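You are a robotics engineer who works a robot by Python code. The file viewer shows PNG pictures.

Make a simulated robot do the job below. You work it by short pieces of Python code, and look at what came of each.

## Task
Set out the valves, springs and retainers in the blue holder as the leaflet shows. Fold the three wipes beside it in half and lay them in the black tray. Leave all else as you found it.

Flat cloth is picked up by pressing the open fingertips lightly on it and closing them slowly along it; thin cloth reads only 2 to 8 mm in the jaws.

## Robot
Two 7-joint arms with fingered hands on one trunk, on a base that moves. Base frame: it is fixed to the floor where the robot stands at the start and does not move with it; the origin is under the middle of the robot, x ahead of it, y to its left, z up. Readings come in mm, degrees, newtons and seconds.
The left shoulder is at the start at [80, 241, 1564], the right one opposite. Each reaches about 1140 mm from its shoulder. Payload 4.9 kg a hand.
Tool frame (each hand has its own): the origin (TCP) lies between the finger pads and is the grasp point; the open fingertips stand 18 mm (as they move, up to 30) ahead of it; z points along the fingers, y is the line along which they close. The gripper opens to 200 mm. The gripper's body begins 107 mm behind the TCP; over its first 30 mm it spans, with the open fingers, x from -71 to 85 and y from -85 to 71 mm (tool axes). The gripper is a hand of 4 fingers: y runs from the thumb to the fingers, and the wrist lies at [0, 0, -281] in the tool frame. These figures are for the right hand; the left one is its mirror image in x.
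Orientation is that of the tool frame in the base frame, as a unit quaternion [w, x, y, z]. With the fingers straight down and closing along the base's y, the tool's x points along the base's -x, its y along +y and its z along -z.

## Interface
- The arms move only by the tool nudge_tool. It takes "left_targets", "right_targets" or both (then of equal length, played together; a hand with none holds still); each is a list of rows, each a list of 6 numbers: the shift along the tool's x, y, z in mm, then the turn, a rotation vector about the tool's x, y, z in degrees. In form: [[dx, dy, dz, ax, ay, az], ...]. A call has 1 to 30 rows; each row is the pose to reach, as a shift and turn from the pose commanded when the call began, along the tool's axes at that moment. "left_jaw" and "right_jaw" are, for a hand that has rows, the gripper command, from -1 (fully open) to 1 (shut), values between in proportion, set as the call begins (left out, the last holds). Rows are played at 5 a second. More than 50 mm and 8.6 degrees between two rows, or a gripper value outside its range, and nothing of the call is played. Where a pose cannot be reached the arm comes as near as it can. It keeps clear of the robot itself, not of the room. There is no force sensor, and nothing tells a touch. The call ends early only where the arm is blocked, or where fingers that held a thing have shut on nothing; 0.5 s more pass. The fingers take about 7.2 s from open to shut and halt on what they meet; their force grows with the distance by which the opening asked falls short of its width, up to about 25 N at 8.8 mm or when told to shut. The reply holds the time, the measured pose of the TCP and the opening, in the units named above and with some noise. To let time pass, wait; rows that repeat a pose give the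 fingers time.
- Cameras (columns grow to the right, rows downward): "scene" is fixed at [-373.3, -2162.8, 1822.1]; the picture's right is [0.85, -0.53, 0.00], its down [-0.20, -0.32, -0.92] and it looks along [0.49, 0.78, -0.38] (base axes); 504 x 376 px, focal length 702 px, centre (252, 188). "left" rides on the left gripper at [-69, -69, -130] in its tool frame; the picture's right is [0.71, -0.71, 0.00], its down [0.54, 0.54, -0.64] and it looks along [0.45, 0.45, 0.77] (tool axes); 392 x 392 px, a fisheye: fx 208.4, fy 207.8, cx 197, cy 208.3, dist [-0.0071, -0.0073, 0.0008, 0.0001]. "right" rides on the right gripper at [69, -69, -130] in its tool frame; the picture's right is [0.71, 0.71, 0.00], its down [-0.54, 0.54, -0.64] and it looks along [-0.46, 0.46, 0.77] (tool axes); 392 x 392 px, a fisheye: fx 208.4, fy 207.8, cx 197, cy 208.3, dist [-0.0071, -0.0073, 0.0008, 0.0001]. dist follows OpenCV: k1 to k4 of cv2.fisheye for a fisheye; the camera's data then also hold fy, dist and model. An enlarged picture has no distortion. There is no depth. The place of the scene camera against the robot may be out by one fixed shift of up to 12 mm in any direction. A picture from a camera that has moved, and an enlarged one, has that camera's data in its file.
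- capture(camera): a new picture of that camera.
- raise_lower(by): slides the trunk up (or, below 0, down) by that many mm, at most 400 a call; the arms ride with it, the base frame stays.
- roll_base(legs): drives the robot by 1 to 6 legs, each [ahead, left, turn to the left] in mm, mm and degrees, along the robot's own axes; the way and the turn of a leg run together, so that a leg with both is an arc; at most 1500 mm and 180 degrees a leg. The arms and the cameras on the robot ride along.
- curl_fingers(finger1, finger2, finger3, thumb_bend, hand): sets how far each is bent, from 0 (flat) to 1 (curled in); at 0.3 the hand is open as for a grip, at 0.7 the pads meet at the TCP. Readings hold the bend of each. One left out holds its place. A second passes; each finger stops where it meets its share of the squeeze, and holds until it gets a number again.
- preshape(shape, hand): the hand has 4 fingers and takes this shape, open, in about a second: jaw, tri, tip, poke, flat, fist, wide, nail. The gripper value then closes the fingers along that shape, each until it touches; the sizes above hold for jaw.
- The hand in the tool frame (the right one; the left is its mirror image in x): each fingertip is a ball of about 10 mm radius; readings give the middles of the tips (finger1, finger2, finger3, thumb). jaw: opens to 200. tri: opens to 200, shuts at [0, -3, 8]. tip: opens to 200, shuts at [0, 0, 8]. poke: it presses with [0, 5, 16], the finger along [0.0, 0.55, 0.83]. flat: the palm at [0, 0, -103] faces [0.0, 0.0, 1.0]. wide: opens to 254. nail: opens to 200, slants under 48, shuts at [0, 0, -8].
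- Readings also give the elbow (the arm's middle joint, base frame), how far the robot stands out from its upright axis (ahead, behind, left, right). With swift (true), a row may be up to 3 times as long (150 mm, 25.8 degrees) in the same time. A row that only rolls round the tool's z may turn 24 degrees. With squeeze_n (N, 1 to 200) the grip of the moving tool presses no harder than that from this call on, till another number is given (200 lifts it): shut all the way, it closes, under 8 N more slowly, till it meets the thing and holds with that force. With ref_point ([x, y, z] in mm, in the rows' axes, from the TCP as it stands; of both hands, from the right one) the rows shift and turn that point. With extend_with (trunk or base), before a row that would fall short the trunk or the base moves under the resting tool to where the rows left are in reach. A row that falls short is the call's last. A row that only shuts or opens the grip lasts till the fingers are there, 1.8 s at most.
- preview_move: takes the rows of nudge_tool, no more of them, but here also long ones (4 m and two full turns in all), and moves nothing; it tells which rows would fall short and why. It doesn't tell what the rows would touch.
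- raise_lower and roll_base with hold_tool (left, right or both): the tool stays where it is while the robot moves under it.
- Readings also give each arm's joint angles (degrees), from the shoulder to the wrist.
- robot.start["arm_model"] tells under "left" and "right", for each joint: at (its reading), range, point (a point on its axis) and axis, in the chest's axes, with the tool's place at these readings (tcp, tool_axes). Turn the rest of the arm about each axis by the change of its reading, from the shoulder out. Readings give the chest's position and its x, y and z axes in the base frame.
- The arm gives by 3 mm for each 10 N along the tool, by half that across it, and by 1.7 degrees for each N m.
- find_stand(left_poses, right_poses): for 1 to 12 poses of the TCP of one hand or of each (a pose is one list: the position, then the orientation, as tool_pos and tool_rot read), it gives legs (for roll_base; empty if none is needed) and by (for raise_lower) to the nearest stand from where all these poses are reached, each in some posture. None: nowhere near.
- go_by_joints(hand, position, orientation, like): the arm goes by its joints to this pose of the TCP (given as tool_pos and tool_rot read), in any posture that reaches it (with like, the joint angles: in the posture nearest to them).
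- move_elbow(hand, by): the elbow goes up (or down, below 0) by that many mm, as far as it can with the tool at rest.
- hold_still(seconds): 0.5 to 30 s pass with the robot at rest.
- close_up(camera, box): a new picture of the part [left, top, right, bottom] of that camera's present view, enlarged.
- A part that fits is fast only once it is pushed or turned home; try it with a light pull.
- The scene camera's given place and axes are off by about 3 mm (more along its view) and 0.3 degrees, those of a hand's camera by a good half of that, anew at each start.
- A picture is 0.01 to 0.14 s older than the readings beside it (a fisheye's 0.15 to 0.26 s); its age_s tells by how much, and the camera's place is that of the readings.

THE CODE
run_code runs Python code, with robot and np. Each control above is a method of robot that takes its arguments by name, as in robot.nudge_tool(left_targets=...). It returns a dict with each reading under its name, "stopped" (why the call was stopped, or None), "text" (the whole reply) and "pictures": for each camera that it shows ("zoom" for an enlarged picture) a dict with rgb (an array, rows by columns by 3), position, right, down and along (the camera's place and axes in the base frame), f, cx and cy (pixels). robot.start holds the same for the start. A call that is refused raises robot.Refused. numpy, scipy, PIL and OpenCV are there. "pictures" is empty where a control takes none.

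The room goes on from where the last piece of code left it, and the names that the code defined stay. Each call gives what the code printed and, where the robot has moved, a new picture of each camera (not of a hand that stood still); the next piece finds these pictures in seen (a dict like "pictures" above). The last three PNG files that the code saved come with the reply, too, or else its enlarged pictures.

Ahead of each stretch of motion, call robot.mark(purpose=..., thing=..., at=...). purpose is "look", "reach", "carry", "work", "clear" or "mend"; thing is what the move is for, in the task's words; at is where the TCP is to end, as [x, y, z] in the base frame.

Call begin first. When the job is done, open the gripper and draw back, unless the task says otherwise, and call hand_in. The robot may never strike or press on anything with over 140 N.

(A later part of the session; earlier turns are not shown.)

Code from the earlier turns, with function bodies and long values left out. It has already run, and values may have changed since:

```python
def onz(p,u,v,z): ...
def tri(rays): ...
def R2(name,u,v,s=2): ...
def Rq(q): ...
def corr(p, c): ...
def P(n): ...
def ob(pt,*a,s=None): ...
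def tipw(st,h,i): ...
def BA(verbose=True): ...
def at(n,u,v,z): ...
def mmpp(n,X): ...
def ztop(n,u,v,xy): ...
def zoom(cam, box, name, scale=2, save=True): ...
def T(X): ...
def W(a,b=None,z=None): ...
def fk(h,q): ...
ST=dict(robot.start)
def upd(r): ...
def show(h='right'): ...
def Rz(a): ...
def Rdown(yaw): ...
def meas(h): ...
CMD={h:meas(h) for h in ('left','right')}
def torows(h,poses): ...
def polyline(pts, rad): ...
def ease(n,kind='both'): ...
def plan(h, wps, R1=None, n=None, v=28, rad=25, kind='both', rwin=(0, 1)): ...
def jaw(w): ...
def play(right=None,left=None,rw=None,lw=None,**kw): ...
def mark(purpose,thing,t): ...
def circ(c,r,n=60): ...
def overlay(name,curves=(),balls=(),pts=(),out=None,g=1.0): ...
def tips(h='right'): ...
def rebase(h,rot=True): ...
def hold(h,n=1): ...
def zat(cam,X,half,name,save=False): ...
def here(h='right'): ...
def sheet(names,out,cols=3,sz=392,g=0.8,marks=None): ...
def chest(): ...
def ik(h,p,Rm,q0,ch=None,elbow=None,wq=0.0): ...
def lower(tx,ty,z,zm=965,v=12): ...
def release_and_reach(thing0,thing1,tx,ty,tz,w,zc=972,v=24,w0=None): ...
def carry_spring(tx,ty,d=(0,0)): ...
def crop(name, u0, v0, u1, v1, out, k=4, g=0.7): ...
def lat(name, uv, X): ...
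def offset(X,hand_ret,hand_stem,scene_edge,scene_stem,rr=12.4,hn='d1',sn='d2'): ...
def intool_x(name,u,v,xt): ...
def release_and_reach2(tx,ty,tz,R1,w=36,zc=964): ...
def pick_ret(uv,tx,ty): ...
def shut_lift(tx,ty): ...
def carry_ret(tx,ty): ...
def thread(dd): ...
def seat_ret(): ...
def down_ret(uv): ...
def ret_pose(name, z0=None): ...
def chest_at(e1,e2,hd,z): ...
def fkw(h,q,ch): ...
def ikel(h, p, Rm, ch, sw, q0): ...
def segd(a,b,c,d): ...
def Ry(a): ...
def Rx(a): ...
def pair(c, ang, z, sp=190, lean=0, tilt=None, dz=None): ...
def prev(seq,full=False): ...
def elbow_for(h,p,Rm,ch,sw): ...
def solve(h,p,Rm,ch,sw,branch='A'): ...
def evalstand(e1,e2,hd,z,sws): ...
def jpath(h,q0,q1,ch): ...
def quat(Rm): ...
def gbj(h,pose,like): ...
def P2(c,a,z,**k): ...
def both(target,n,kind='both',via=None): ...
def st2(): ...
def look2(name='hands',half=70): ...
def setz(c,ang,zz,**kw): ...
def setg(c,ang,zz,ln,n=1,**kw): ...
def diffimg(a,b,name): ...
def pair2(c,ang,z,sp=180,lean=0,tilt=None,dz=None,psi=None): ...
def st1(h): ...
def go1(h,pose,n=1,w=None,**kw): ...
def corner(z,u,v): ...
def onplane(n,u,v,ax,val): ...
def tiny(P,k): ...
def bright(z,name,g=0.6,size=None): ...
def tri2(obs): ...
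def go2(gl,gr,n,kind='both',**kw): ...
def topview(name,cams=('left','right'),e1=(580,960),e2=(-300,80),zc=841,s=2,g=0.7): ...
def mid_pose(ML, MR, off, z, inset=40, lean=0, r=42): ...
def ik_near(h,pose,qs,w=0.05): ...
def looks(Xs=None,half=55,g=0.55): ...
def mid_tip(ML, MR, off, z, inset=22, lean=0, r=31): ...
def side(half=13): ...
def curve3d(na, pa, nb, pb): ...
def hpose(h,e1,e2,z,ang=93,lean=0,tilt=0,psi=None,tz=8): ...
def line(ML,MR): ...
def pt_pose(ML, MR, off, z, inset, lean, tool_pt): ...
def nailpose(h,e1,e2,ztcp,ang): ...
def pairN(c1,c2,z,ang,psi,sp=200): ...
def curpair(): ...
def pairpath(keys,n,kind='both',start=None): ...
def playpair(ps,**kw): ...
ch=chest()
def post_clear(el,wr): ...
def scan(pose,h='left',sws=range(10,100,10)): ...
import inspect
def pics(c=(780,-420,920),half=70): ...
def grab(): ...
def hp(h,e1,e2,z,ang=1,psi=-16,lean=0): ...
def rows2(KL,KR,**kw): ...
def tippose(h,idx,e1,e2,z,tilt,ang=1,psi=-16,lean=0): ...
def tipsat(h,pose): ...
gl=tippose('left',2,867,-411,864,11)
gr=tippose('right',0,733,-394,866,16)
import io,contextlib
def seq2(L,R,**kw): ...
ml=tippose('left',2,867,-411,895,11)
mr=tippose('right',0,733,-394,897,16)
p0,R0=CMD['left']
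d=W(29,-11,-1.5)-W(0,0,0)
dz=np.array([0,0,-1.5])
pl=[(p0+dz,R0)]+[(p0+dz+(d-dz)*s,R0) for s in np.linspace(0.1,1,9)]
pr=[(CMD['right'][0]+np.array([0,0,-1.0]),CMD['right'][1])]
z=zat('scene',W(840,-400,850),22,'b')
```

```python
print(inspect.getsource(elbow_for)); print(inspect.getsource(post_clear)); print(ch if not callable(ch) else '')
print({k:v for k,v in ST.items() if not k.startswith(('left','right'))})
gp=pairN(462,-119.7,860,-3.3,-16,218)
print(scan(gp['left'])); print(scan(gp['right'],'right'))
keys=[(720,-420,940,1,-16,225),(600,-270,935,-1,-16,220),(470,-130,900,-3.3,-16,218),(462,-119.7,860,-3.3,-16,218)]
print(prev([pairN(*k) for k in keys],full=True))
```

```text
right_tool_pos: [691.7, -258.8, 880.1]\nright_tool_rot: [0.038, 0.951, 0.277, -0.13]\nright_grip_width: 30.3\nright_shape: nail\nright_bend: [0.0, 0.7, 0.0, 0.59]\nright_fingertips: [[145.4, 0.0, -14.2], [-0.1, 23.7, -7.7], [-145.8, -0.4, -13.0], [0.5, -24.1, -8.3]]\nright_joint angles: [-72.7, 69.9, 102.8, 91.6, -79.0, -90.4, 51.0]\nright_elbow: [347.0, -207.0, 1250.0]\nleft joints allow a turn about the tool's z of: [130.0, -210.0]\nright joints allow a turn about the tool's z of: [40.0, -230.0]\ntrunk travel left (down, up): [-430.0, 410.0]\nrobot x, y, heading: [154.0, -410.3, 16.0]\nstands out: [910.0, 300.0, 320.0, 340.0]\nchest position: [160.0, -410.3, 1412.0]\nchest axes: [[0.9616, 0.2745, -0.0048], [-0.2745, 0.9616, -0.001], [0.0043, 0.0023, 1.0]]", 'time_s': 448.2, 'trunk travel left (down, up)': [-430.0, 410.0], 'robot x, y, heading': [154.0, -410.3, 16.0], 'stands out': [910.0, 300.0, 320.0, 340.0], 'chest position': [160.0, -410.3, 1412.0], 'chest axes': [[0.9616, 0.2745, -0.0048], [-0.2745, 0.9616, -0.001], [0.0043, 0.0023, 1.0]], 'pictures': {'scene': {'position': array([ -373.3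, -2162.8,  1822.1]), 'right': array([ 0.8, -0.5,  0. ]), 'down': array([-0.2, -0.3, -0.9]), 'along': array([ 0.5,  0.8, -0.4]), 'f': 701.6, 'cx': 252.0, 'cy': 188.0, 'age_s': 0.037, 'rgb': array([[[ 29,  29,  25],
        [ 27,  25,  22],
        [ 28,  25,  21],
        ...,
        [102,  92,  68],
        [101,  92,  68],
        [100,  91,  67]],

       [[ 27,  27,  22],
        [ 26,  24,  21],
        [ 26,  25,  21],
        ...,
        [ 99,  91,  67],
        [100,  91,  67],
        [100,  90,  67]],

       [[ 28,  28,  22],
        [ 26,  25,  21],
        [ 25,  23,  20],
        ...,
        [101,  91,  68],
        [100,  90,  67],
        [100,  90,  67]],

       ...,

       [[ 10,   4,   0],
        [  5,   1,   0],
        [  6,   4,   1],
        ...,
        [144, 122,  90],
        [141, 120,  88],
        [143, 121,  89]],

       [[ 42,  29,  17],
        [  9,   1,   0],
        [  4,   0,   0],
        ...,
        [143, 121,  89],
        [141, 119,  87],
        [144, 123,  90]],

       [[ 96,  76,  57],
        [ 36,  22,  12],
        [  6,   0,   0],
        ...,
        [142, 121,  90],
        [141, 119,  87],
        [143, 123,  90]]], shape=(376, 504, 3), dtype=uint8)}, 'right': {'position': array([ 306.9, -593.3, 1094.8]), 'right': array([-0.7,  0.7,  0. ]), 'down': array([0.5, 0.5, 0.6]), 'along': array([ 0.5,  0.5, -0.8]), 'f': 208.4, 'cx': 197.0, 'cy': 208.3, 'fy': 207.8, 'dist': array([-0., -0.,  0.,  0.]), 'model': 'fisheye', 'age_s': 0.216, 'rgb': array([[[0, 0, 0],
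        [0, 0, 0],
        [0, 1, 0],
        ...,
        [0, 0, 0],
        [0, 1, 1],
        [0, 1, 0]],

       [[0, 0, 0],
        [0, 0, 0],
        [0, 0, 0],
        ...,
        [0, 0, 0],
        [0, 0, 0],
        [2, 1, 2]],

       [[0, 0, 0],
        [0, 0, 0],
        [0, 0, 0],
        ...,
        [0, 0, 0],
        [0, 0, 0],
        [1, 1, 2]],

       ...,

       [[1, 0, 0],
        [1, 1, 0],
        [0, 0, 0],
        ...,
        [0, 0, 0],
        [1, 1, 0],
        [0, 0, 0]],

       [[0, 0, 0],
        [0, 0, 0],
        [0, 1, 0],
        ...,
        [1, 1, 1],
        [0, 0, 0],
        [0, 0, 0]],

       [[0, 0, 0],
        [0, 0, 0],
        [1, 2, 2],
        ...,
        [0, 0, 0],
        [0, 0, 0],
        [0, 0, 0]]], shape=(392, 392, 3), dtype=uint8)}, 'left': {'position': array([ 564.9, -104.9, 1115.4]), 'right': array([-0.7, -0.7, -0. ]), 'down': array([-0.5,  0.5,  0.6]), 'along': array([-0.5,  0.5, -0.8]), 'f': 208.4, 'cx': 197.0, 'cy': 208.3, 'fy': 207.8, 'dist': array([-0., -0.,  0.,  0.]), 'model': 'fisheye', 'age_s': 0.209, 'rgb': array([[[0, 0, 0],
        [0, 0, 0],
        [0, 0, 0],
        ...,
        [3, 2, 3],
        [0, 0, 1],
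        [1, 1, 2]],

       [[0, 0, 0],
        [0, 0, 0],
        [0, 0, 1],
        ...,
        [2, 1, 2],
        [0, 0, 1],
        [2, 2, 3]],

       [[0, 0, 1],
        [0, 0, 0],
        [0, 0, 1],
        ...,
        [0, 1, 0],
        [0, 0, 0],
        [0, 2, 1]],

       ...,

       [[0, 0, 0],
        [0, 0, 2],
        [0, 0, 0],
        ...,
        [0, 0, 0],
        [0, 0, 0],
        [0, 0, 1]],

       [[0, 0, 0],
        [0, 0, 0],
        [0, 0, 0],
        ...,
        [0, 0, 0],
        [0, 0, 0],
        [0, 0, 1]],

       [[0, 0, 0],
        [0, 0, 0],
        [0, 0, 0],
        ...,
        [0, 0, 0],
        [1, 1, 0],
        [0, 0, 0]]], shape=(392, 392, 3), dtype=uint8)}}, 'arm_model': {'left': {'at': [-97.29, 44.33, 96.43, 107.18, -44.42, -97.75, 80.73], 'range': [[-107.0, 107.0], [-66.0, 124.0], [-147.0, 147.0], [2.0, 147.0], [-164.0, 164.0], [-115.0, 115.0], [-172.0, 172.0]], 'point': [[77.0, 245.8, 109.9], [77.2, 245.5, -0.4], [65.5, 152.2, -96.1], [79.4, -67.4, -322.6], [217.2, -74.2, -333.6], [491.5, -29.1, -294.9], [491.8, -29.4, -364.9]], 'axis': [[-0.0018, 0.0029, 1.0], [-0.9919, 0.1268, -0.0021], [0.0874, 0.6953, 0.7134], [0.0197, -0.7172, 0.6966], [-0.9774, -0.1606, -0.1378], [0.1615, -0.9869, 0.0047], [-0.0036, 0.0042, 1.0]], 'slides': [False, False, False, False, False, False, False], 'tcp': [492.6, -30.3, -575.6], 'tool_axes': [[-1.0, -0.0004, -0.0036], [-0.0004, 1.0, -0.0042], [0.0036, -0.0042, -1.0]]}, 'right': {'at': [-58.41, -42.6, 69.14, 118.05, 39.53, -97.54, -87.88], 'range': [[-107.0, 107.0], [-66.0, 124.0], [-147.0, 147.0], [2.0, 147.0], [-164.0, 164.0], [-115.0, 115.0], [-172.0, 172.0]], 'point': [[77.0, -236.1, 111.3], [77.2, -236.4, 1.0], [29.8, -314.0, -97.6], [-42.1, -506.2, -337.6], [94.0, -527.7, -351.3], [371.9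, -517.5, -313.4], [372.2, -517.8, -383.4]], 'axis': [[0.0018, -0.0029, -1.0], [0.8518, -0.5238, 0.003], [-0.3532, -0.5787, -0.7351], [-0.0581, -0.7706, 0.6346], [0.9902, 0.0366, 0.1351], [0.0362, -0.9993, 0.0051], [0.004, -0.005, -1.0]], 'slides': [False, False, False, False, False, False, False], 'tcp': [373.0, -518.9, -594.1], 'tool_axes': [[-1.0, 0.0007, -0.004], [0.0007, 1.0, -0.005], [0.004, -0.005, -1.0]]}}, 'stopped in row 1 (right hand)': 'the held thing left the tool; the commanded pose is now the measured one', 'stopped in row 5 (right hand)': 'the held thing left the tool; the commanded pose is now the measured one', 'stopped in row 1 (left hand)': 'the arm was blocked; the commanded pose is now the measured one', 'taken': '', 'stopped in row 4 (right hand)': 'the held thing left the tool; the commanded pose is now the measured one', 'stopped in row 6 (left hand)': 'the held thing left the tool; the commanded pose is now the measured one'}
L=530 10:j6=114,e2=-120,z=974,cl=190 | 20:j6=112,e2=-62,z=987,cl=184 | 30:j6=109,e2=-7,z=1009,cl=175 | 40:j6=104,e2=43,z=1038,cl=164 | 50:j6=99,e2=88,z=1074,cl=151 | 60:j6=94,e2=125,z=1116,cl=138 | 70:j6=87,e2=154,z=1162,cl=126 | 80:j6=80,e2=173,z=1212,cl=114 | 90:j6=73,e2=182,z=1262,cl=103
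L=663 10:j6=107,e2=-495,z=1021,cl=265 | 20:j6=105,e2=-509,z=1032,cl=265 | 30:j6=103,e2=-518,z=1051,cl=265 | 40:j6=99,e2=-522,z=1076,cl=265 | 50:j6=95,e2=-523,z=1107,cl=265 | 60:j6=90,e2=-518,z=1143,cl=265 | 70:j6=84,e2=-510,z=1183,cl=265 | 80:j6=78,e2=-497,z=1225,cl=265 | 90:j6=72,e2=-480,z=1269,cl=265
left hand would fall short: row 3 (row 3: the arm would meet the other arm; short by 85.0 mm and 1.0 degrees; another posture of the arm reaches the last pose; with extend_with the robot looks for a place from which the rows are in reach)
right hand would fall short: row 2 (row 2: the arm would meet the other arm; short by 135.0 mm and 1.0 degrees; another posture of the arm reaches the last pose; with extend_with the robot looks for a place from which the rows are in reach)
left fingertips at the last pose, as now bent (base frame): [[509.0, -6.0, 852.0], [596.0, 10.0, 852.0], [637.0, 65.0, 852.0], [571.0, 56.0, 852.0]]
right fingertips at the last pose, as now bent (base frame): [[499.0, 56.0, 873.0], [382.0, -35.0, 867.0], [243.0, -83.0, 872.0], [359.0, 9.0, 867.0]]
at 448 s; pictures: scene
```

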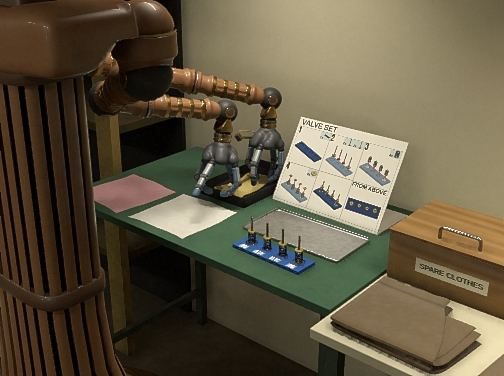

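```python
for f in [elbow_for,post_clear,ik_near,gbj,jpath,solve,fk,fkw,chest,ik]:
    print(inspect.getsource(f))
print(type(ch), ST['left_joint angles'],ST['right_joint angles'],T(ST['left_elbow']),T(ST['right_elbow']))
```

```text
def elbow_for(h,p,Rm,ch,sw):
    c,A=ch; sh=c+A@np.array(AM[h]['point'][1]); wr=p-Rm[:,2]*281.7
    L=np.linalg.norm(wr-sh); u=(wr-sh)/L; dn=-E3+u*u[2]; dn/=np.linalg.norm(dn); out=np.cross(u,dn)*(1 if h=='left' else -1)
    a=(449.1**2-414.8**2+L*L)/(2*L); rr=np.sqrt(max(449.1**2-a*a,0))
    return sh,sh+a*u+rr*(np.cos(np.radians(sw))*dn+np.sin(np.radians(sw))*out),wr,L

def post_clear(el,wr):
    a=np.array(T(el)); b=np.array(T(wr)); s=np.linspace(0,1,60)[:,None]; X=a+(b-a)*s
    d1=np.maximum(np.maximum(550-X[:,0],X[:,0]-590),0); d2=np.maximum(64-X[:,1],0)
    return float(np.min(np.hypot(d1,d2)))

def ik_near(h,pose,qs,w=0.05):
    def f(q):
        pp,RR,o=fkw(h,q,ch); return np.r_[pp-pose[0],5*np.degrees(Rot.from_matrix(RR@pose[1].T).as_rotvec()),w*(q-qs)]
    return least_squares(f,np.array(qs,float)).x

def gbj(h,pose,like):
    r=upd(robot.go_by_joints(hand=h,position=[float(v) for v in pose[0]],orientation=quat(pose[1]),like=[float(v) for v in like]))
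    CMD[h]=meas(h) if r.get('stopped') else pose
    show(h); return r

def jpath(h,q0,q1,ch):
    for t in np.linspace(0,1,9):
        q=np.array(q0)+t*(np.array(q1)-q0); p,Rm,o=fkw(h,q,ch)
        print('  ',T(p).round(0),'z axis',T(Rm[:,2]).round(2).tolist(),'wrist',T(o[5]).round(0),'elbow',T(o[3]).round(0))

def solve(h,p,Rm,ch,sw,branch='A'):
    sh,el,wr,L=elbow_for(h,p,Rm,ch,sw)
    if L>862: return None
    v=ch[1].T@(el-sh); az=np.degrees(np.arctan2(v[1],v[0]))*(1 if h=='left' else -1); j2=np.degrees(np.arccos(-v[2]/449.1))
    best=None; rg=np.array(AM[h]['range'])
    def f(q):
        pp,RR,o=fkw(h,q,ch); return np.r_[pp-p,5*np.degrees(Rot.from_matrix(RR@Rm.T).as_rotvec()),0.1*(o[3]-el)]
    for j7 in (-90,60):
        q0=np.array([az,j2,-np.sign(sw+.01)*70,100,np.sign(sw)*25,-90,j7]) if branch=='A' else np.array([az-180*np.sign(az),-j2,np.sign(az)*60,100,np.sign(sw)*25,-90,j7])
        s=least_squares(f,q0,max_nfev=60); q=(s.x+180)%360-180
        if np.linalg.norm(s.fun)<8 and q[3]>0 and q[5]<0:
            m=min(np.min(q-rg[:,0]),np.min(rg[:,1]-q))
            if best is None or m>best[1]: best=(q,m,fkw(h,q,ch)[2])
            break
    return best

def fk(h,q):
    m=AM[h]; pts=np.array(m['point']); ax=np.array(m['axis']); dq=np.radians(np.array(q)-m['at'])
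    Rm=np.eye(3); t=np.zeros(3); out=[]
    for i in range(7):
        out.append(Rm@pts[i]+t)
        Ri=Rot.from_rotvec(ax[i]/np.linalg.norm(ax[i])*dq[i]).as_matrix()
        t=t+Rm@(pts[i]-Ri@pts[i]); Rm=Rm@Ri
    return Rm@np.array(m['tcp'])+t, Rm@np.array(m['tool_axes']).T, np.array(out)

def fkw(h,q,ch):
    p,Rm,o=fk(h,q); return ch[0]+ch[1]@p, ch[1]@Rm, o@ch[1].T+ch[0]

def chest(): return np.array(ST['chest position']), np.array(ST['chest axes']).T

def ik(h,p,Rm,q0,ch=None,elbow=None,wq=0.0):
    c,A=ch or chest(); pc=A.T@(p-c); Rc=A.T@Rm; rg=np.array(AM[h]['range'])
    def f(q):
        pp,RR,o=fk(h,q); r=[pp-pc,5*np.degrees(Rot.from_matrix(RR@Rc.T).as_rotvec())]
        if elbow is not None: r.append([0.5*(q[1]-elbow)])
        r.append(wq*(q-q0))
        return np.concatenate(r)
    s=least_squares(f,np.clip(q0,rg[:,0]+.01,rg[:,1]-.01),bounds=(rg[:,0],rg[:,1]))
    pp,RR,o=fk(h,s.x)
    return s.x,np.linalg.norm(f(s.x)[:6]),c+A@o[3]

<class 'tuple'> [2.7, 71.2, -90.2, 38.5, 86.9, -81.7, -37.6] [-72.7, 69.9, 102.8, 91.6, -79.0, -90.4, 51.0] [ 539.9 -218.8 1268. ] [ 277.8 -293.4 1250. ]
at 448 s; pictures: none, as the robot has not moved
```

```python
ch=chest()
gp=pairN(462,-119.7,930,-3.3,-16,218)
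for sw in (40,55,70,85):
    s=solve('right',*gp['right'],ch,sw); print(sw,None if s is None else (s[0].round(0).tolist(),round(s[1]),T(s[2][3]).round(0)))
for sw in (55,70,85):
    s=solve('left',*gp['left'],ch,sw); print('L',sw,None if s is None else (s[0].round(0).tolist(),round(s[1]),T(s[2][3]).round(0)))
st=hp('right',580,-425,960); q0=ik_near('right',st,ST['right_joint angles']); print(q0.round(0))
q1=solve('right',*gp['right'],ch,70)[0]; jpath('right',q0,q1,ch)
```

```text
40 ([-25.0, 43.0, -65.0, 96.0, 41.0, -111.0, 177.0], -5, array([ 391., -510., 1094.]))
55 ([-20.0, 53.0, -78.0, 96.0, 53.0, -102.0, -175.0], -3, array([ 445., -513., 1147.]))
70 ([-19.0, 63.0, -90.0, 96.0, 63.0, -93.0, -169.0], 3, array([ 485., -507., 1211.]))
85 ([-20.0, 74.0, -100.0, 96.0, 73.0, -82.0, -165.0], 7, array([ 509., -492., 1281.]))
L 55 ([74.0, 49.0, -94.0, 121.0, 52.0, -107.0, -35.0], 8, array([ 250.,  118., 1114.]))
L 70 ([72.0, 62.0, -101.0, 121.0, 60.0, -96.0, -28.0], 19, array([ 276.,  165., 1189.]))
L 85 ([69.0, 74.0, -108.0, 121.0, 67.0, -84.0, -22.0], 26, array([ 309.,  190., 1271.]))
[-84.  73. 100. 112. -70. -87.  43.]
   [ 580. -425.  960.] z axis [-0.0, -0.0, -1.0] wrist [ 580. -425. 1241.] elbow [ 203. -255. 1275.]
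   [ 759. -377. 1161.] z axis [0.47, 0.18, -0.86] wrist [ 626. -428. 1403.] elbow [ 262. -269. 1282.]
   [ 826. -314. 1394.] z axis [0.76, 0.34, -0.55] wrist [ 612. -410. 1548.] elbow [ 312. -288. 1287.]
   [ 783. -213. 1577.] z axis [0.81, 0.53, -0.26] wrist [ 556. -361. 1648.] elbow [ 355. -312. 1288.]
   [ 672.  -83. 1644.] z axis [0.68, 0.72, -0.15] wrist [ 482. -285. 1685.] elbow [ 391. -340. 1284.]
   [ 549.   36. 1571.] z axis [0.48, 0.83, -0.28] wrist [ 415. -198. 1649.] elbow [ 422. -372. 1273.]
   [ 453.   90. 1384.] z axis [0.3, 0.76, -0.58] wrist [ 370. -124. 1546.] elbow [ 448. -410. 1256.]
   [ 392.   41. 1146.] z axis [0.15, 0.46, -0.87] wrist [ 351.  -89. 1391.] elbow [ 469. -455. 1234.]
   [ 353. -113.  930.] z axis [0.0, -0.0, -1.0] wrist [ 353. -113. 1211.] elbow [ 485. -507. 1211.]
at 448 s; pictures: none, as the robot has not moved
```

```python
FLIP={'left':0,'right':180}
def hq(h,e1,e2,z,ang=1,psi=-16,lean=0): return hpose(h,e1,e2,z,ang,lean=lean,psi=psi+FLIP[h],tz=0)
def pairN(c1,c2,z,ang,psi,sp=200,dpsi=0):
    u=np.array([np.cos(np.radians(ang)),np.sin(np.radians(ang))])*sp/2
    return {h:hq(h,c1+s*u[0],c2+s*u[1],z,ang,psi=psi-s*dpsi) for h,s in (('left',1),('right',-1))}
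mark('clear','yellow wipe',(815,-425,945))
pl=plan('left',[(836,-440,895),(815,-425,945)],hp('left',0,0,0)[1],n=5)
pr=plan('right',[(593,-437,905),(560,-432,965)],hp('right',0,0,0)[1],n=5)
print(prev([{'left':a,'right':b} for a,b in zip(pl,pr)]))
seq2(pl,pr)
topview('tv',e1=(600,980),e2=(-550,-280),zc=846)
pl=plan('left',[(790,-330,965),(730,-210,965),(650,-140,945)],hq('left',0,0,0,-3.3)[1],n=10)
pr=plan('right',[(520,-440,1010),(500,-450,1030)],hp('right',0,0,0)[1],n=10)
print(prev([{'left':a,'right':b} for a,b in zip(pl,pr)]))
ch=chest()
for i in (3,5,7,9): print(T(pl[i][0]),scan(pl[i],sws=(50,70,90)))
```

```text
every row is in reach
  left t 450.1 cmdz 937.0 err [-1.1 -0.3 -0.2] [0.1, -0.2, -0.0] grip 73.8 r [85.5, 26.5, 64.5, 25.2] tz [7.8, 8.3, 7.8, 7.6] z [937.3, 936.5, 936.8, 937.2]
  right t 450.1 cmdz 957.0 err [-0.2 -0.2  0.1] [-0.2, -0.1, -0.1] grip 30.3 r [146.3, 23.7, 145.8, 24.1] tz [-13.0, -7.7, -13.0, -8.3] z [977.9, 972.9, 978.3, 973.3]
left hand would fall short: row 5 (row 5: the arm would meet the other arm; short by 10.0 mm and 0.0 degrees; another posture of the arm reaches the last pose; with extend_with the robot looks for a place from which the rows are in reach)
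[ 781.8 -313.9  964.9] L=693 50:j6=102,e2=-56,z=1163,cl=145 | 70:j6=91,e2=-15,z=1238,cl=97 | 90:j6=79,e2=-4,z=1324,cl=75
[ 734.  -219.8  964.6] L=637 50:j6=105,e2=18,z=1142,cl=120 | 70:j6=93,e2=68,z=1226,cl=77 | 90:j6=79,e2=84,z=1322,cl=52
[ 674.1 -161.1  951. ] L=583 50:j6=106,e2=64,z=1119,cl=116 | 70:j6=93,e2=121,z=1210,cl=80 | 90:j6=79,e2=142,z=1314,cl=58
[ 650. -140.  945.] L=564 50:j6=106,e2=79,z=1112,cl=116 | 70:j6=93,e2=138,z=1205,cl=84 | 90:j6=78,e2=161,z=1310,cl=63
at 450 s; pictures: scene, right, left, tv.png
```

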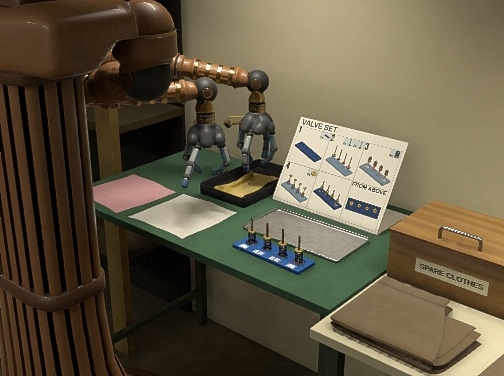

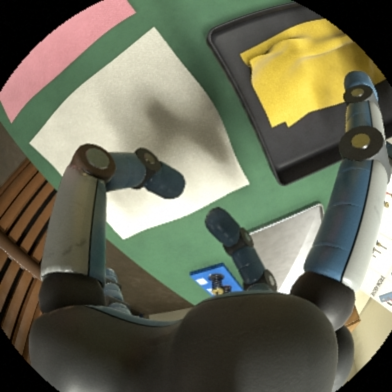

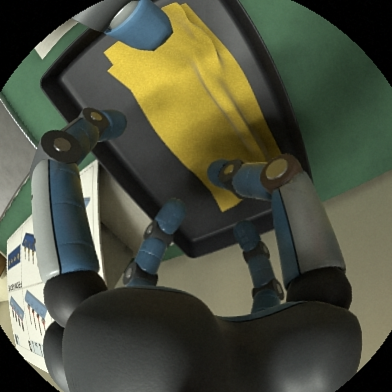

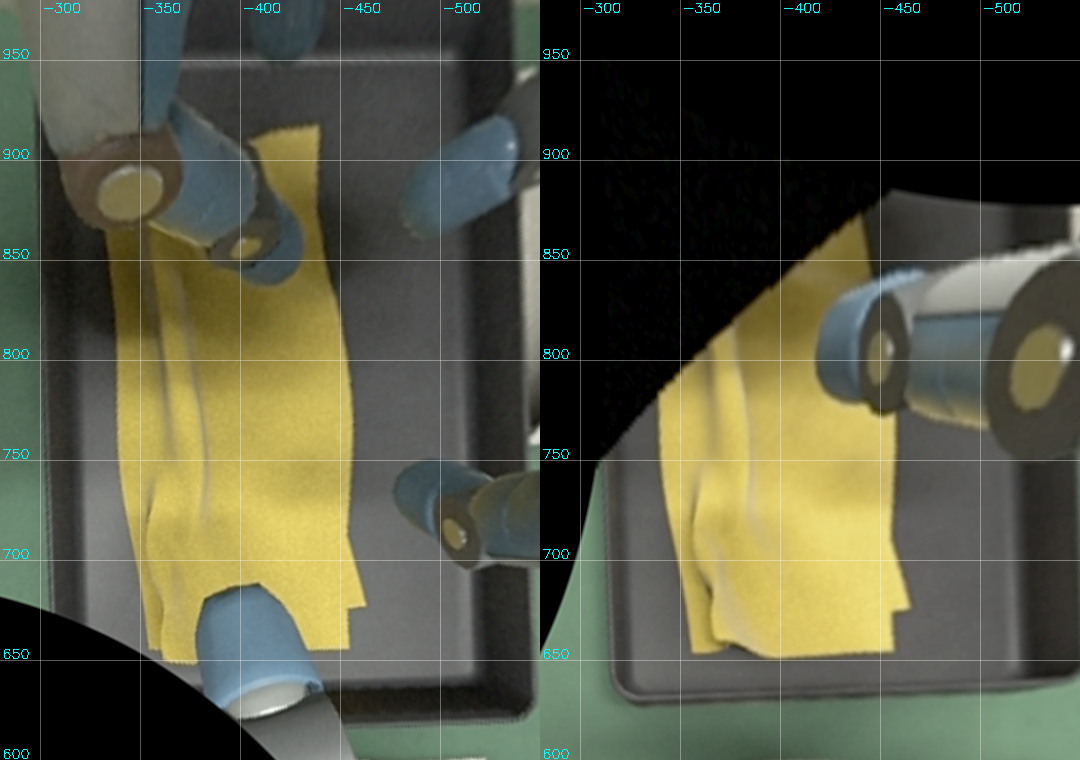

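```python
print(T(ST['left_elbow']),T(ST['right_elbow']),ST['left_joint angles'],ST['right_joint angles'])
pl=plan('left',[(760,-330,950),(700,-230,935),(640,-160,915)],hq('left',0,0,0,-3.3)[1],n=10)
print(robot.preview_move(left_targets=torows('left',pl))['text'][:500])
for i in (3,5,7,9): print(T(pl[i][0]),scan(pl[i],sws=(50,70,90)))
for pos in [(420,-300,1000),(450,-400,1000),(380,-230,1010)]:
    g=hq('right',*pos,-3.3)
    for sw in (70,85):
        s=solve('right',*g,ch,sw); print(pos,sw,None if s is None else (s[0].round(0).tolist(),round(s[1]),T(s[2][3]).round(0)))
```

```text
[ 543.4 -117.9 1305. ] [ 178.6 -258.2 1273. ] [15.9, 76.6, -95.3, 69.7, 79.0, -80.6, -17.9] [-87.0, 72.8, 100.3, 115.8, -70.0, -88.2, 42.5]
every row is in reach
left fingertips at the last pose, as now bent (base frame): [[584.0, -20.0, 907.0], [672.0, -4.0, 907.0], [716.0, 50.0, 907.0], [647.0, 42.0, 907.0]]
[ 759.3 -329.   948.9] L=679 50:j6=101,e2=-56,z=1150,cl=151 | 70:j6=90,e2=-15,z=1227,cl=100 | 90:j6=78,e2=-4,z=1315,cl=76
[ 708.5 -244.4  937.1] L=622 50:j6=103,e2=13,z=1124,cl=136 | 70:j6=91,e2=63,z=1210,cl=90 | 90:j6=78,e2=78,z=1307,cl=61
[ 659.5 -182.8  921.5] L=579 50:j6=104,e2=57,z=1106,cl=133 | 70:j6=91,e2=113,z=1196,cl=95 | 90:j6=77,e2=133,z=1298,cl=68
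[ 640. -160.  915.] L=564 50:j6=104,e2=70,z=1100,cl=133 | 70:j6=91,e2=129,z=1190,cl=98 | 90:j6=76,e2=151,z=1294,cl=73
(420, -300, 1000) 70 ([9.0, 65.0, -92.0, 121.0, 67.0, -100.0, 8.0], 15, array([ 527., -697., 1223.]))
(420, -300, 1000) 85 ([8.0, 78.0, -100.0, 121.0, 74.0, -88.0, 12.0], 26, array([ 557., -690., 1310.]))
(450, -400, 1000) 70 ([25.0, 65.0, -96.0, 129.0, 66.0, -101.0, -0.0], 14, array([ 502., -807., 1217.]))
(450, -400, 1000) 85 ([23.0, 78.0, -102.0, 129.0, 72.0, -88.0, 5.0], 18, array([ 537., -805., 1307.]))
(380, -230, 1010) 70 ([-3.0, 66.0, -90.0, 116.0, 68.0, -100.0, 14.0], 15, array([ 527., -613., 1232.]))
(380, -230, 1010) 85 ([-3.0, 79.0, -98.0, 116.0, 76.0, -88.0, 18.0], 27, array([ 554., -606., 1317.]))
at 450 s; pictures: scene
```

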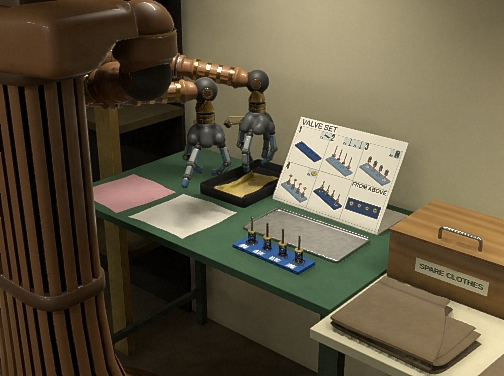

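```python
pl=plan('left',[(745,-350,950),(660,-265,930),(600,-190,910),(585,-135,900)],hq('left',0,0,0,-3.3)[1],n=11)
print(robot.preview_move(left_targets=torows('left',pl))['text'][:400])
for i in range(2,11): print(T(pl[i][0]),scan(pl[i],sws=(70,90)))
```

```text
every row is in reach
left fingertips at the last pose, as now bent (base frame): [[525.0, -11.0, 892.0], [612.0, 5.0, 892.0], [656.0, 60.0, 892.0], [588.0, 51.0, 892.0]]
[ 770.4 -377.2  948.2] L=701 70:j6=90,e2=-56,z=1232,cl=127 | 90:j6=78,e2=-48,z=1315,cl=113
[ 739.1 -344.2  948. ] L=663 70:j6=91,e2=-15,z=1223,cl=101 | 90:j6=78,e2=-5,z=1314,cl=77
[ 702.9 -307.9  940.1] L=624 70:j6=91,e2=26,z=1212,cl=97 | 90:j6=78,e2=38,z=1309,cl=64
[ 665.5 -270.   931.1] L=586 70:j6=92,e2=65,z=1201,cl=103 | 90:j6=77,e2=79,z=1303,cl=70
[ 632.9 -231.1  921. ] L=555 70:j6=91,e2=99,z=1192,cl=113 | 90:j6=77,e2=116,z=1297,cl=80
[ 606.  -195.7  911.7] L=533 70:j6=91,e2=125,z=1185,cl=121 | 90:j6=76,e2=145,z=1291,cl=92
[ 592.8 -163.6  905.2] L=524 70:j6=91,e2=142,z=1181,cl=122 | 90:j6=76,e2=165,z=1287,cl=96
[ 587.  -142.3  901.3] L=522 70:j6=91,e2=151,z=1179,cl=120 | 90:j6=76,e2=177,z=1285,cl=96
[ 585. -135.  900.] L=522 70:j6=90,e2=154,z=1178,cl=119 | 90:j6=76,e2=180,z=1284,cl=96
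at 450 s; pictures: scene
```

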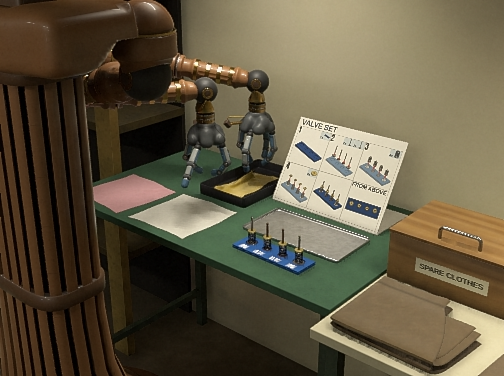

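```python
mark('reach','pink wipe',(354,-113,842))
pr=plan('right',[(560,-432,1040)],hp('right',0,0,0)[1],n=4)
t=robot.preview_move(right_targets=torows('right',pr))['text']; print(t[:200])
if t.startswith('every'):
    seq2(None,pr)
    ch=chest(); g=hq('right',440,-380,1040,-3.3); s=solve('right',*g,ch,72); print(s[0].round(0),s[1])
    try:
        r=gbj('right',g,s[0]); print(r['stopped'],ST['right_joint angles'],T(ST['right_elbow']))
    except robot.Refused as e: print('refused',e)
```

```text
every row is in reach
right fingertips at the last pose, as now bent (base frame): [[779.0, -185.0, 1053.0], [669.0, -284.0, 1048.0], [534.0, -342.0, 1052.0], [642.0, -243.0, 1047.0]]
  right t 451.3 cmdz 1032.0 err [-0.8  0.3 -0.3] [-0.2, -0.1, -0.0] grip 30.3 r [146.3, 23.7, 145.8, 24.1] tz [-13.0, -7.7, -13.0, -8.3] z [1052.5, 1047.5, 1052.9, 1047.9]
[  20.   69.  -92.  129.   72. -102.    5.] 13.18797891166912
t 464.6 right T [ 440.8 -379.9 1039.8] W [527.4, -246.0, 1039.8] q [-0.001, -0.246, 0.969, 0.001] grip 30.4 joints [19.2, 73.2, -94.0, 129.0, 74.2, -97.5, 6.7]
   tips [[146.3, -0.2, -13.0], [-0.1, 23.7, -7.7], [-146.1, -0.3, -13.5], [0.5, -24.1, -8.3]] [0.0, 0.7, 0.0, 0.59] elbowT [ 534.2 -780.3 1280. ] chest [  43.3 -439.6 1411.9]
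None [19.2, 73.2, -94.0, 129.0, 74.2, -97.5, 6.7] [ 534.2 -780.3 1280. ]
at 465 s; pictures: scene, right
```

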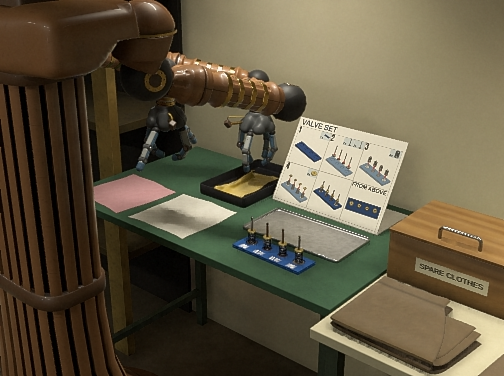

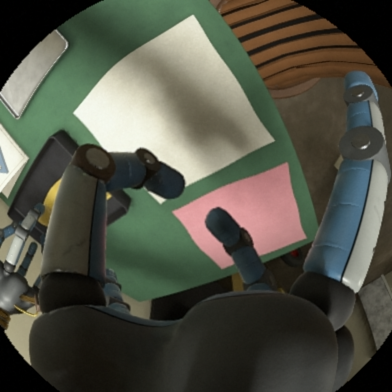

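```python
ch=chest()
gp=pairN(462,-119.7,875,-3.3,-16,218)
pl=plan('left',[(700,-385,950),(620,-290,935),(578,-170,905),T(gp['left'][0])],gp['left'][1],n=14)
pr=plan('right',[(400,-300,1000),(366,-190,935),T(gp['right'][0])],gp['right'][1],n=14)
print(prev([{'left':a,'right':b} for a,b in zip(pl,pr)]))
for i in range(2,14): print(T(pl[i][0]).round(0),T(pr[i][0]).round(0),T(pl[i][0]-pr[i][0]).round(0),scan(pl[i],sws=(70,90)))
topview('tv',cams=('right','scene'),e1=(300,640),e2=(-560,40),zc=841,s=1.3)
```

```text
every row is in reach
[ 771. -410.  947.] [ 425. -351. 1025.] [345. -59. -78.] L=709 70:j6=89,e2=-82,z=1233,cl=150 | 90:j6=78,e2=-75,z=1314,cl=139
[ 739. -399.  948.] [ 415. -330. 1015.] [324. -69. -66.] L=676 70:j6=91,e2=-56,z=1226,cl=128 | 90:j6=78,e2=-48,z=1315,cl=113
[ 702. -382.  949.] [ 403. -304. 1002.] [299. -78. -53.] L=637 70:j6=92,e2=-26,z=1219,cl=109 | 90:j6=78,e2=-18,z=1314,cl=87
[ 670. -350.  944.] [ 392. -275.  985.] [278. -75. -41.] L=601 70:j6=92,e2=10,z=1210,cl=100 | 90:j6=78,e2=19,z=1311,cl=65
[ 640. -314.  939.] [ 383. -245.  967.] [257. -69. -29.] L=566 70:j6=93,e2=47,z=1202,cl=108 | 90:j6=78,e2=58,z=1307,cl=70
[ 615. -274.  931.] [ 374. -215.  950.] [241. -60. -19.] L=539 70:j6=92,e2=81,z=1195,cl=119 | 90:j6=78,e2=94,z=1302,cl=82
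[ 600. -233.  921.] [ 366. -186.  931.] [234. -47. -11.] L=525 70:j6=92,e2=109,z=1188,cl=127 | 90:j6=77,e2=126,z=1296,cl=93
[ 587. -195.  911.] [ 361. -162.  913.] [226. -34.  -1.] L=515 70:j6=91,e2=130,z=1183,cl=131 | 90:j6=76,e2=151,z=1290,cl=101
[ 578. -165.  900.] [ 358. -141.  897.] [220. -23.   3.] L=512 70:j6=91,e2=144,z=1177,cl=132 | 90:j6=76,e2=168,z=1284,cl=105
[ 574. -143.  887.] [ 355. -126.  885.] [218. -17.   2.] L=517 70:j6=90,e2=151,z=1172,cl=130 | 90:j6=75,e2=177,z=1276,cl=105
[ 572. -130.  878.] [ 354. -117.  878.] [218. -14.   0.] L=520 70:j6=89,e2=153,z=1169,cl=127 | 90:j6=74,e2=182,z=1272,cl=104
[ 571. -126.  875.] [ 353. -113.  875.] [218. -13.   0.] L=522 70:j6=89,e2=154,z=1168,cl=126 | 90:j6=74,e2=183,z=1270,cl=104
at 465 s; pictures: scene, tv.png
```

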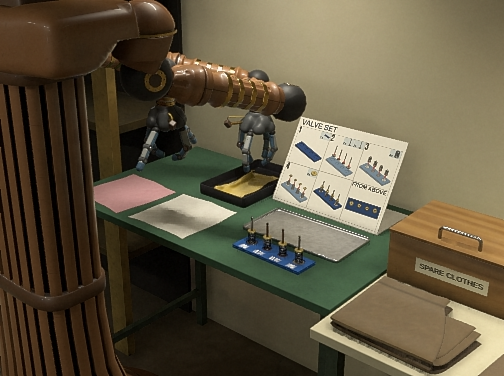

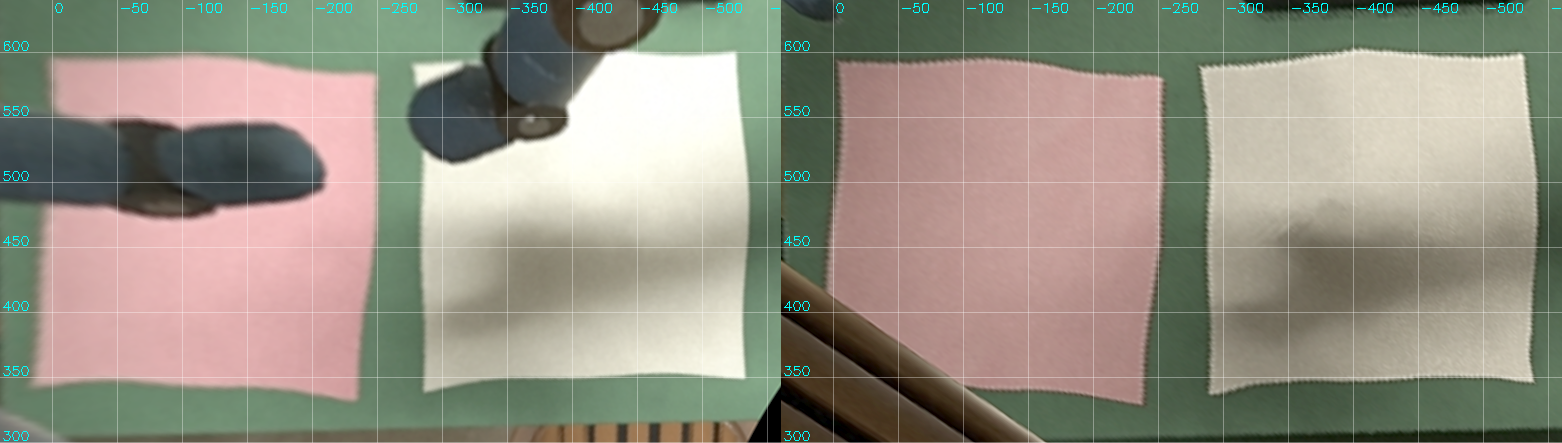

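```python
r=upd(robot.move_elbow(hand='left',by=-70)); print(r['stopped'],T(ST['left_elbow']),ST['left_joint angles'])
gp=pairN(468,-120,872,-3.3,-16,220)
pl=plan('left',[(700,-385,950),(625,-290,935),(585,-170,905),T(gp['left'][0])],gp['left'][1],n=15)
pr=plan('right',[(400,-300,1000),(368,-190,935),T(gp['right'][0])],gp['right'][1],n=15)
t=prev([{'left':a,'right':b} for a,b in zip(pl,pr)]); print(t)
if t.startswith('every'):
    seq2(pl,pr,lw=46,rw=46); print(T(ST['left_elbow']),T(ST['right_elbow']),ST['left_joint angles'],ST['right_joint angles'])
    topview('tv',e1=(300,640),e2=(-290,40),zc=841,s=2)
```

```text
None [ 520.8 -128.2 1232. ] [15.3, 65.1, -77.4, 69.8, 62.4, -92.3, -22.0]
every row is in reach
  left t 470.1 cmdz 864.0 err [ 0.1 -0.5 -0.2] [-0.1, -0.3, 0.2] grip 47.0 r [145.9, 33.5, 145.4, 33.9] tz [-13.0, -7.9, -13.3, -8.1] z [885.4, 879.7, 884.5, 879.9]
  right t 470.1 cmdz 864.0 err [ 0.  -0.3  0. ] [-0.1, 0.1, -0.0] grip 47.1 r [146.3, 32.2, 146.1, 33.2] tz [-13.0, -7.9, -13.5, -8.5] z [885.2, 880.0, 885.3, 880.4]
[ 267.5  149.  1173. ] [ 477.6 -509.8 1206. ] [72.1, 59.0, -105.3, 115.2, 55.8, -90.8, -30.6] [-19.1, 63.1, -95.5, 90.8, 62.8, -85.3, 9.8]
at 470 s; pictures: scene, right, left, tv.png
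```

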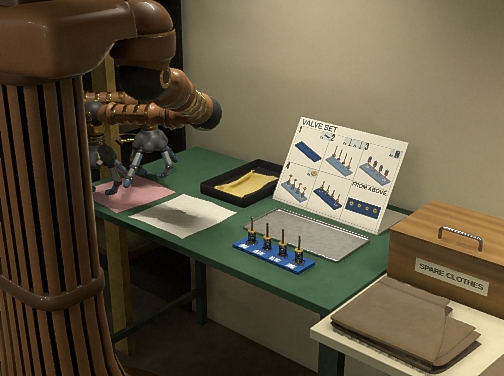

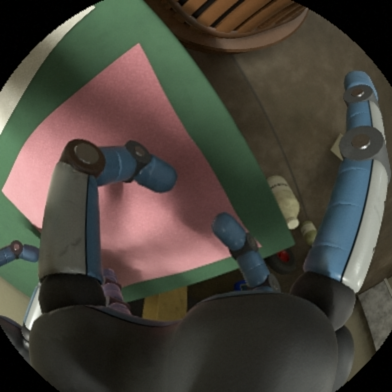

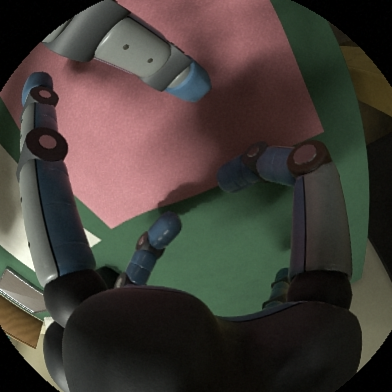

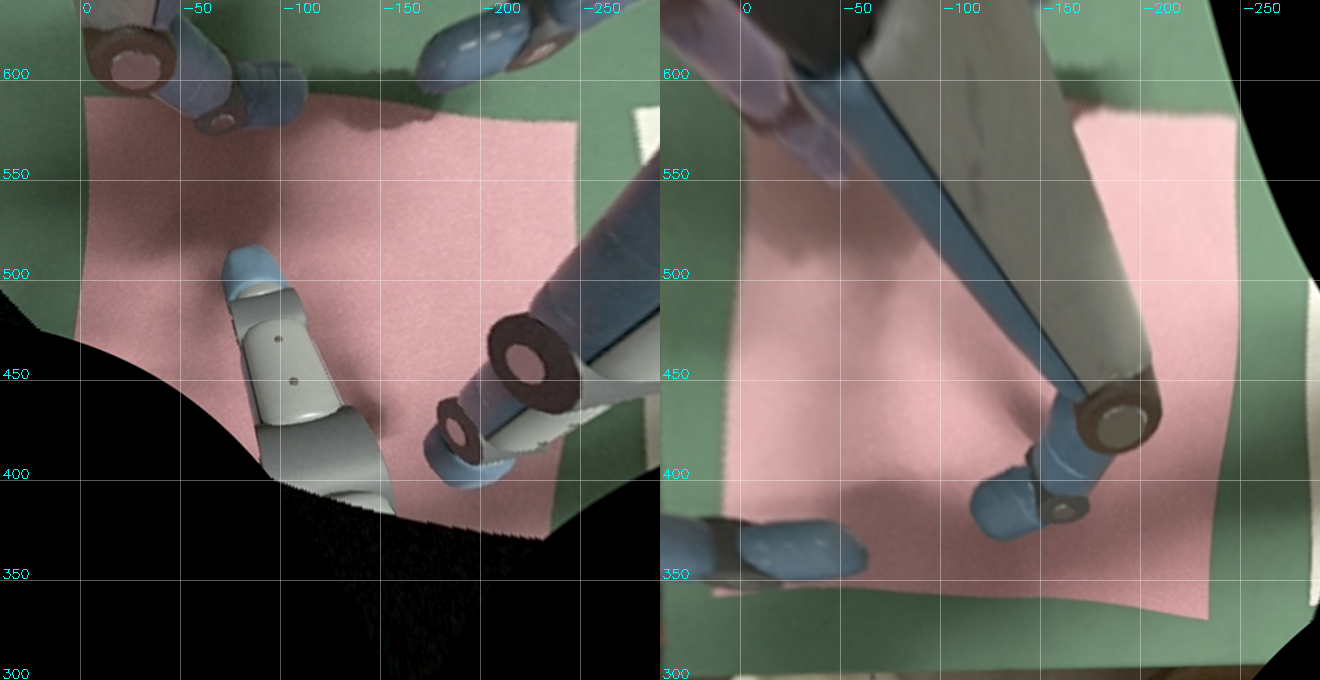

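```python
def two(L,R,z,ang,psi=-16,dpsi=0): return {'left':hq('left',L[0],L[1],z if np.isscalar(z) else z[0],ang,psi-dpsi),'right':hq('right',R[0],R[1],z if np.isscalar(z) else z[1],ang,psi+dpsi)}
PL,PR=(571,-125.3),(359,-112)
ps=[two((574,-126),(358.5,-113),862,-3.3)]+[two(PL,PR,z,-3.3) for z in (852,846,843,841.5,841.5)]
playpair(ps); looks(half=60)
```

```text
left t 471.6 cmdz 833.5 err [-0.2 -0.4  0.6] [-0.2, -0.3, 0.2] grip 47.3 r [145.9, 33.5, 145.4, 33.9] tz [-13.0, -7.9, -13.3, -8.1] z [855.8, 850.1, 854.7, 850.1]
  right t 471.6 cmdz 833.5 err [-0.2  0.   0.8] [-0.0, 0.1, -0.0] grip 47.2 r [146.3, 32.2, 146.1, 33.2] tz [-13.0, -7.9, -13.5, -8.5] z [855.6, 850.2, 855.5, 850.8]
at 472 s; pictures: scene, right, left, hands.png
```

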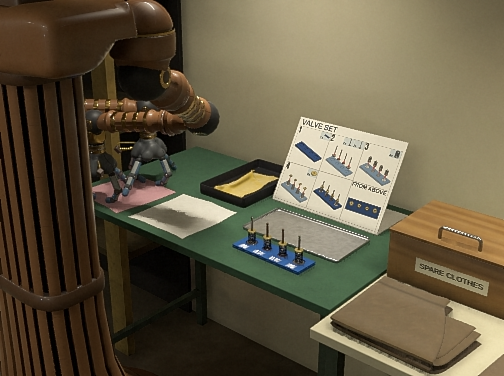

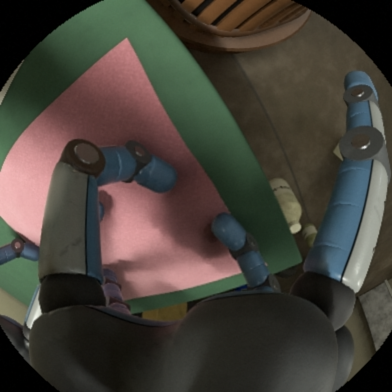

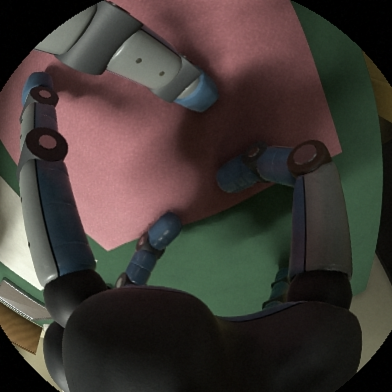

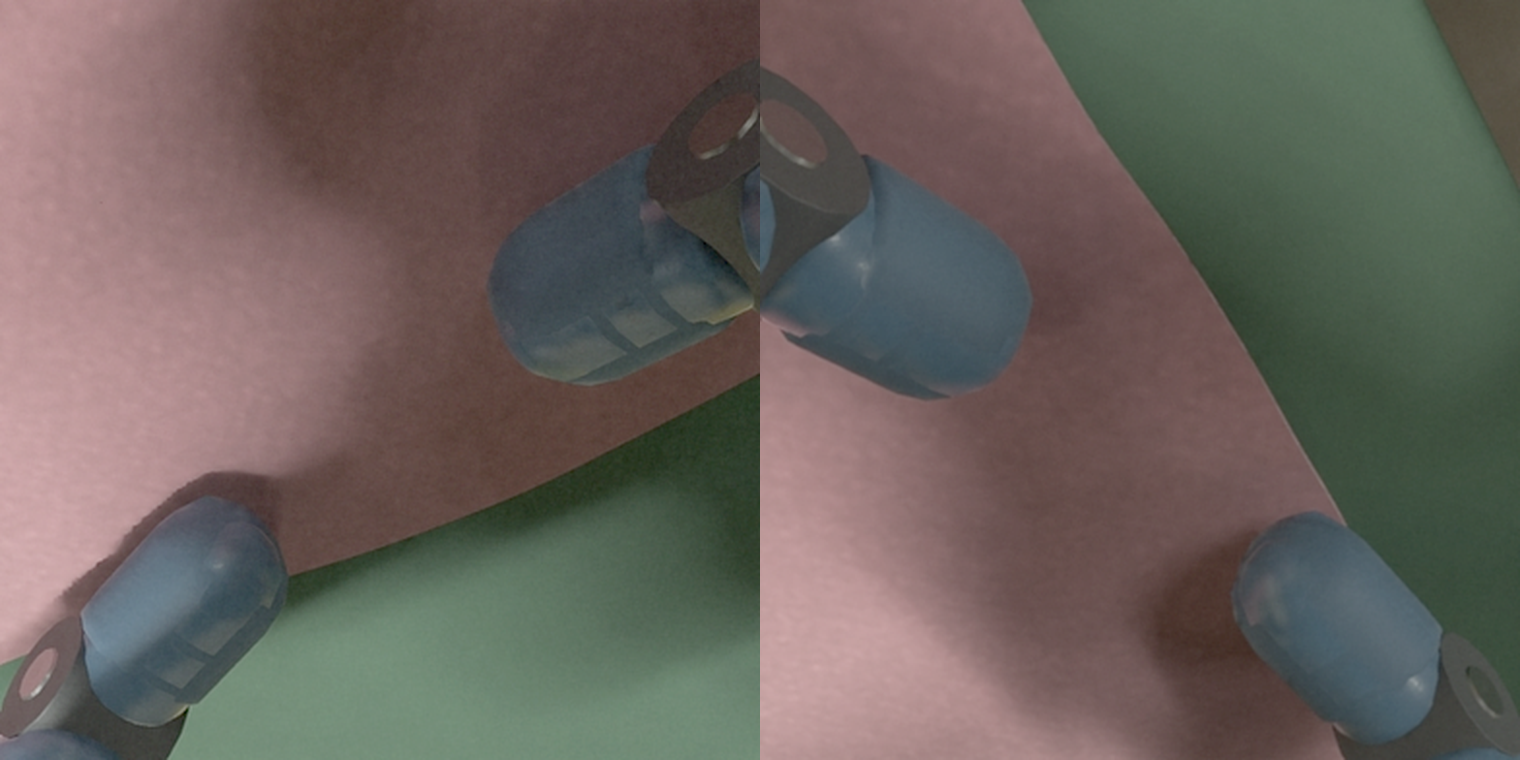

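```python
mark('work','pink wipe',(571,-125,841))
g=two(PL,PR,841.2,-3.3)
playpair([g]*4,lw=0,rw=0,squeeze_n=5); looks(half=70)
```

```text
left t 475.1 cmdz 833.2 err [ 0.1 -0.2  2.4] [-0.1, -0.4, 0.2] grip 0.0 r [135.9, 10.7, 134.9, 7.6] tz [-5.3, -7.5, -5.1, -8.1] z [849.8, 851.1, 847.8, 851.7]
  right t 475.1 cmdz 833.2 err [0.4 0.  1.8] [-0.1, -0.7, -0.0] grip 0.0 r [122.5, 11.2, 137.5, 9.2] tz [3.2, -8.3, -4.3, -8.6] z [838.3, 851.3, 849.0, 851.6]
at 475 s; pictures: scene, right, left, hands.png
```

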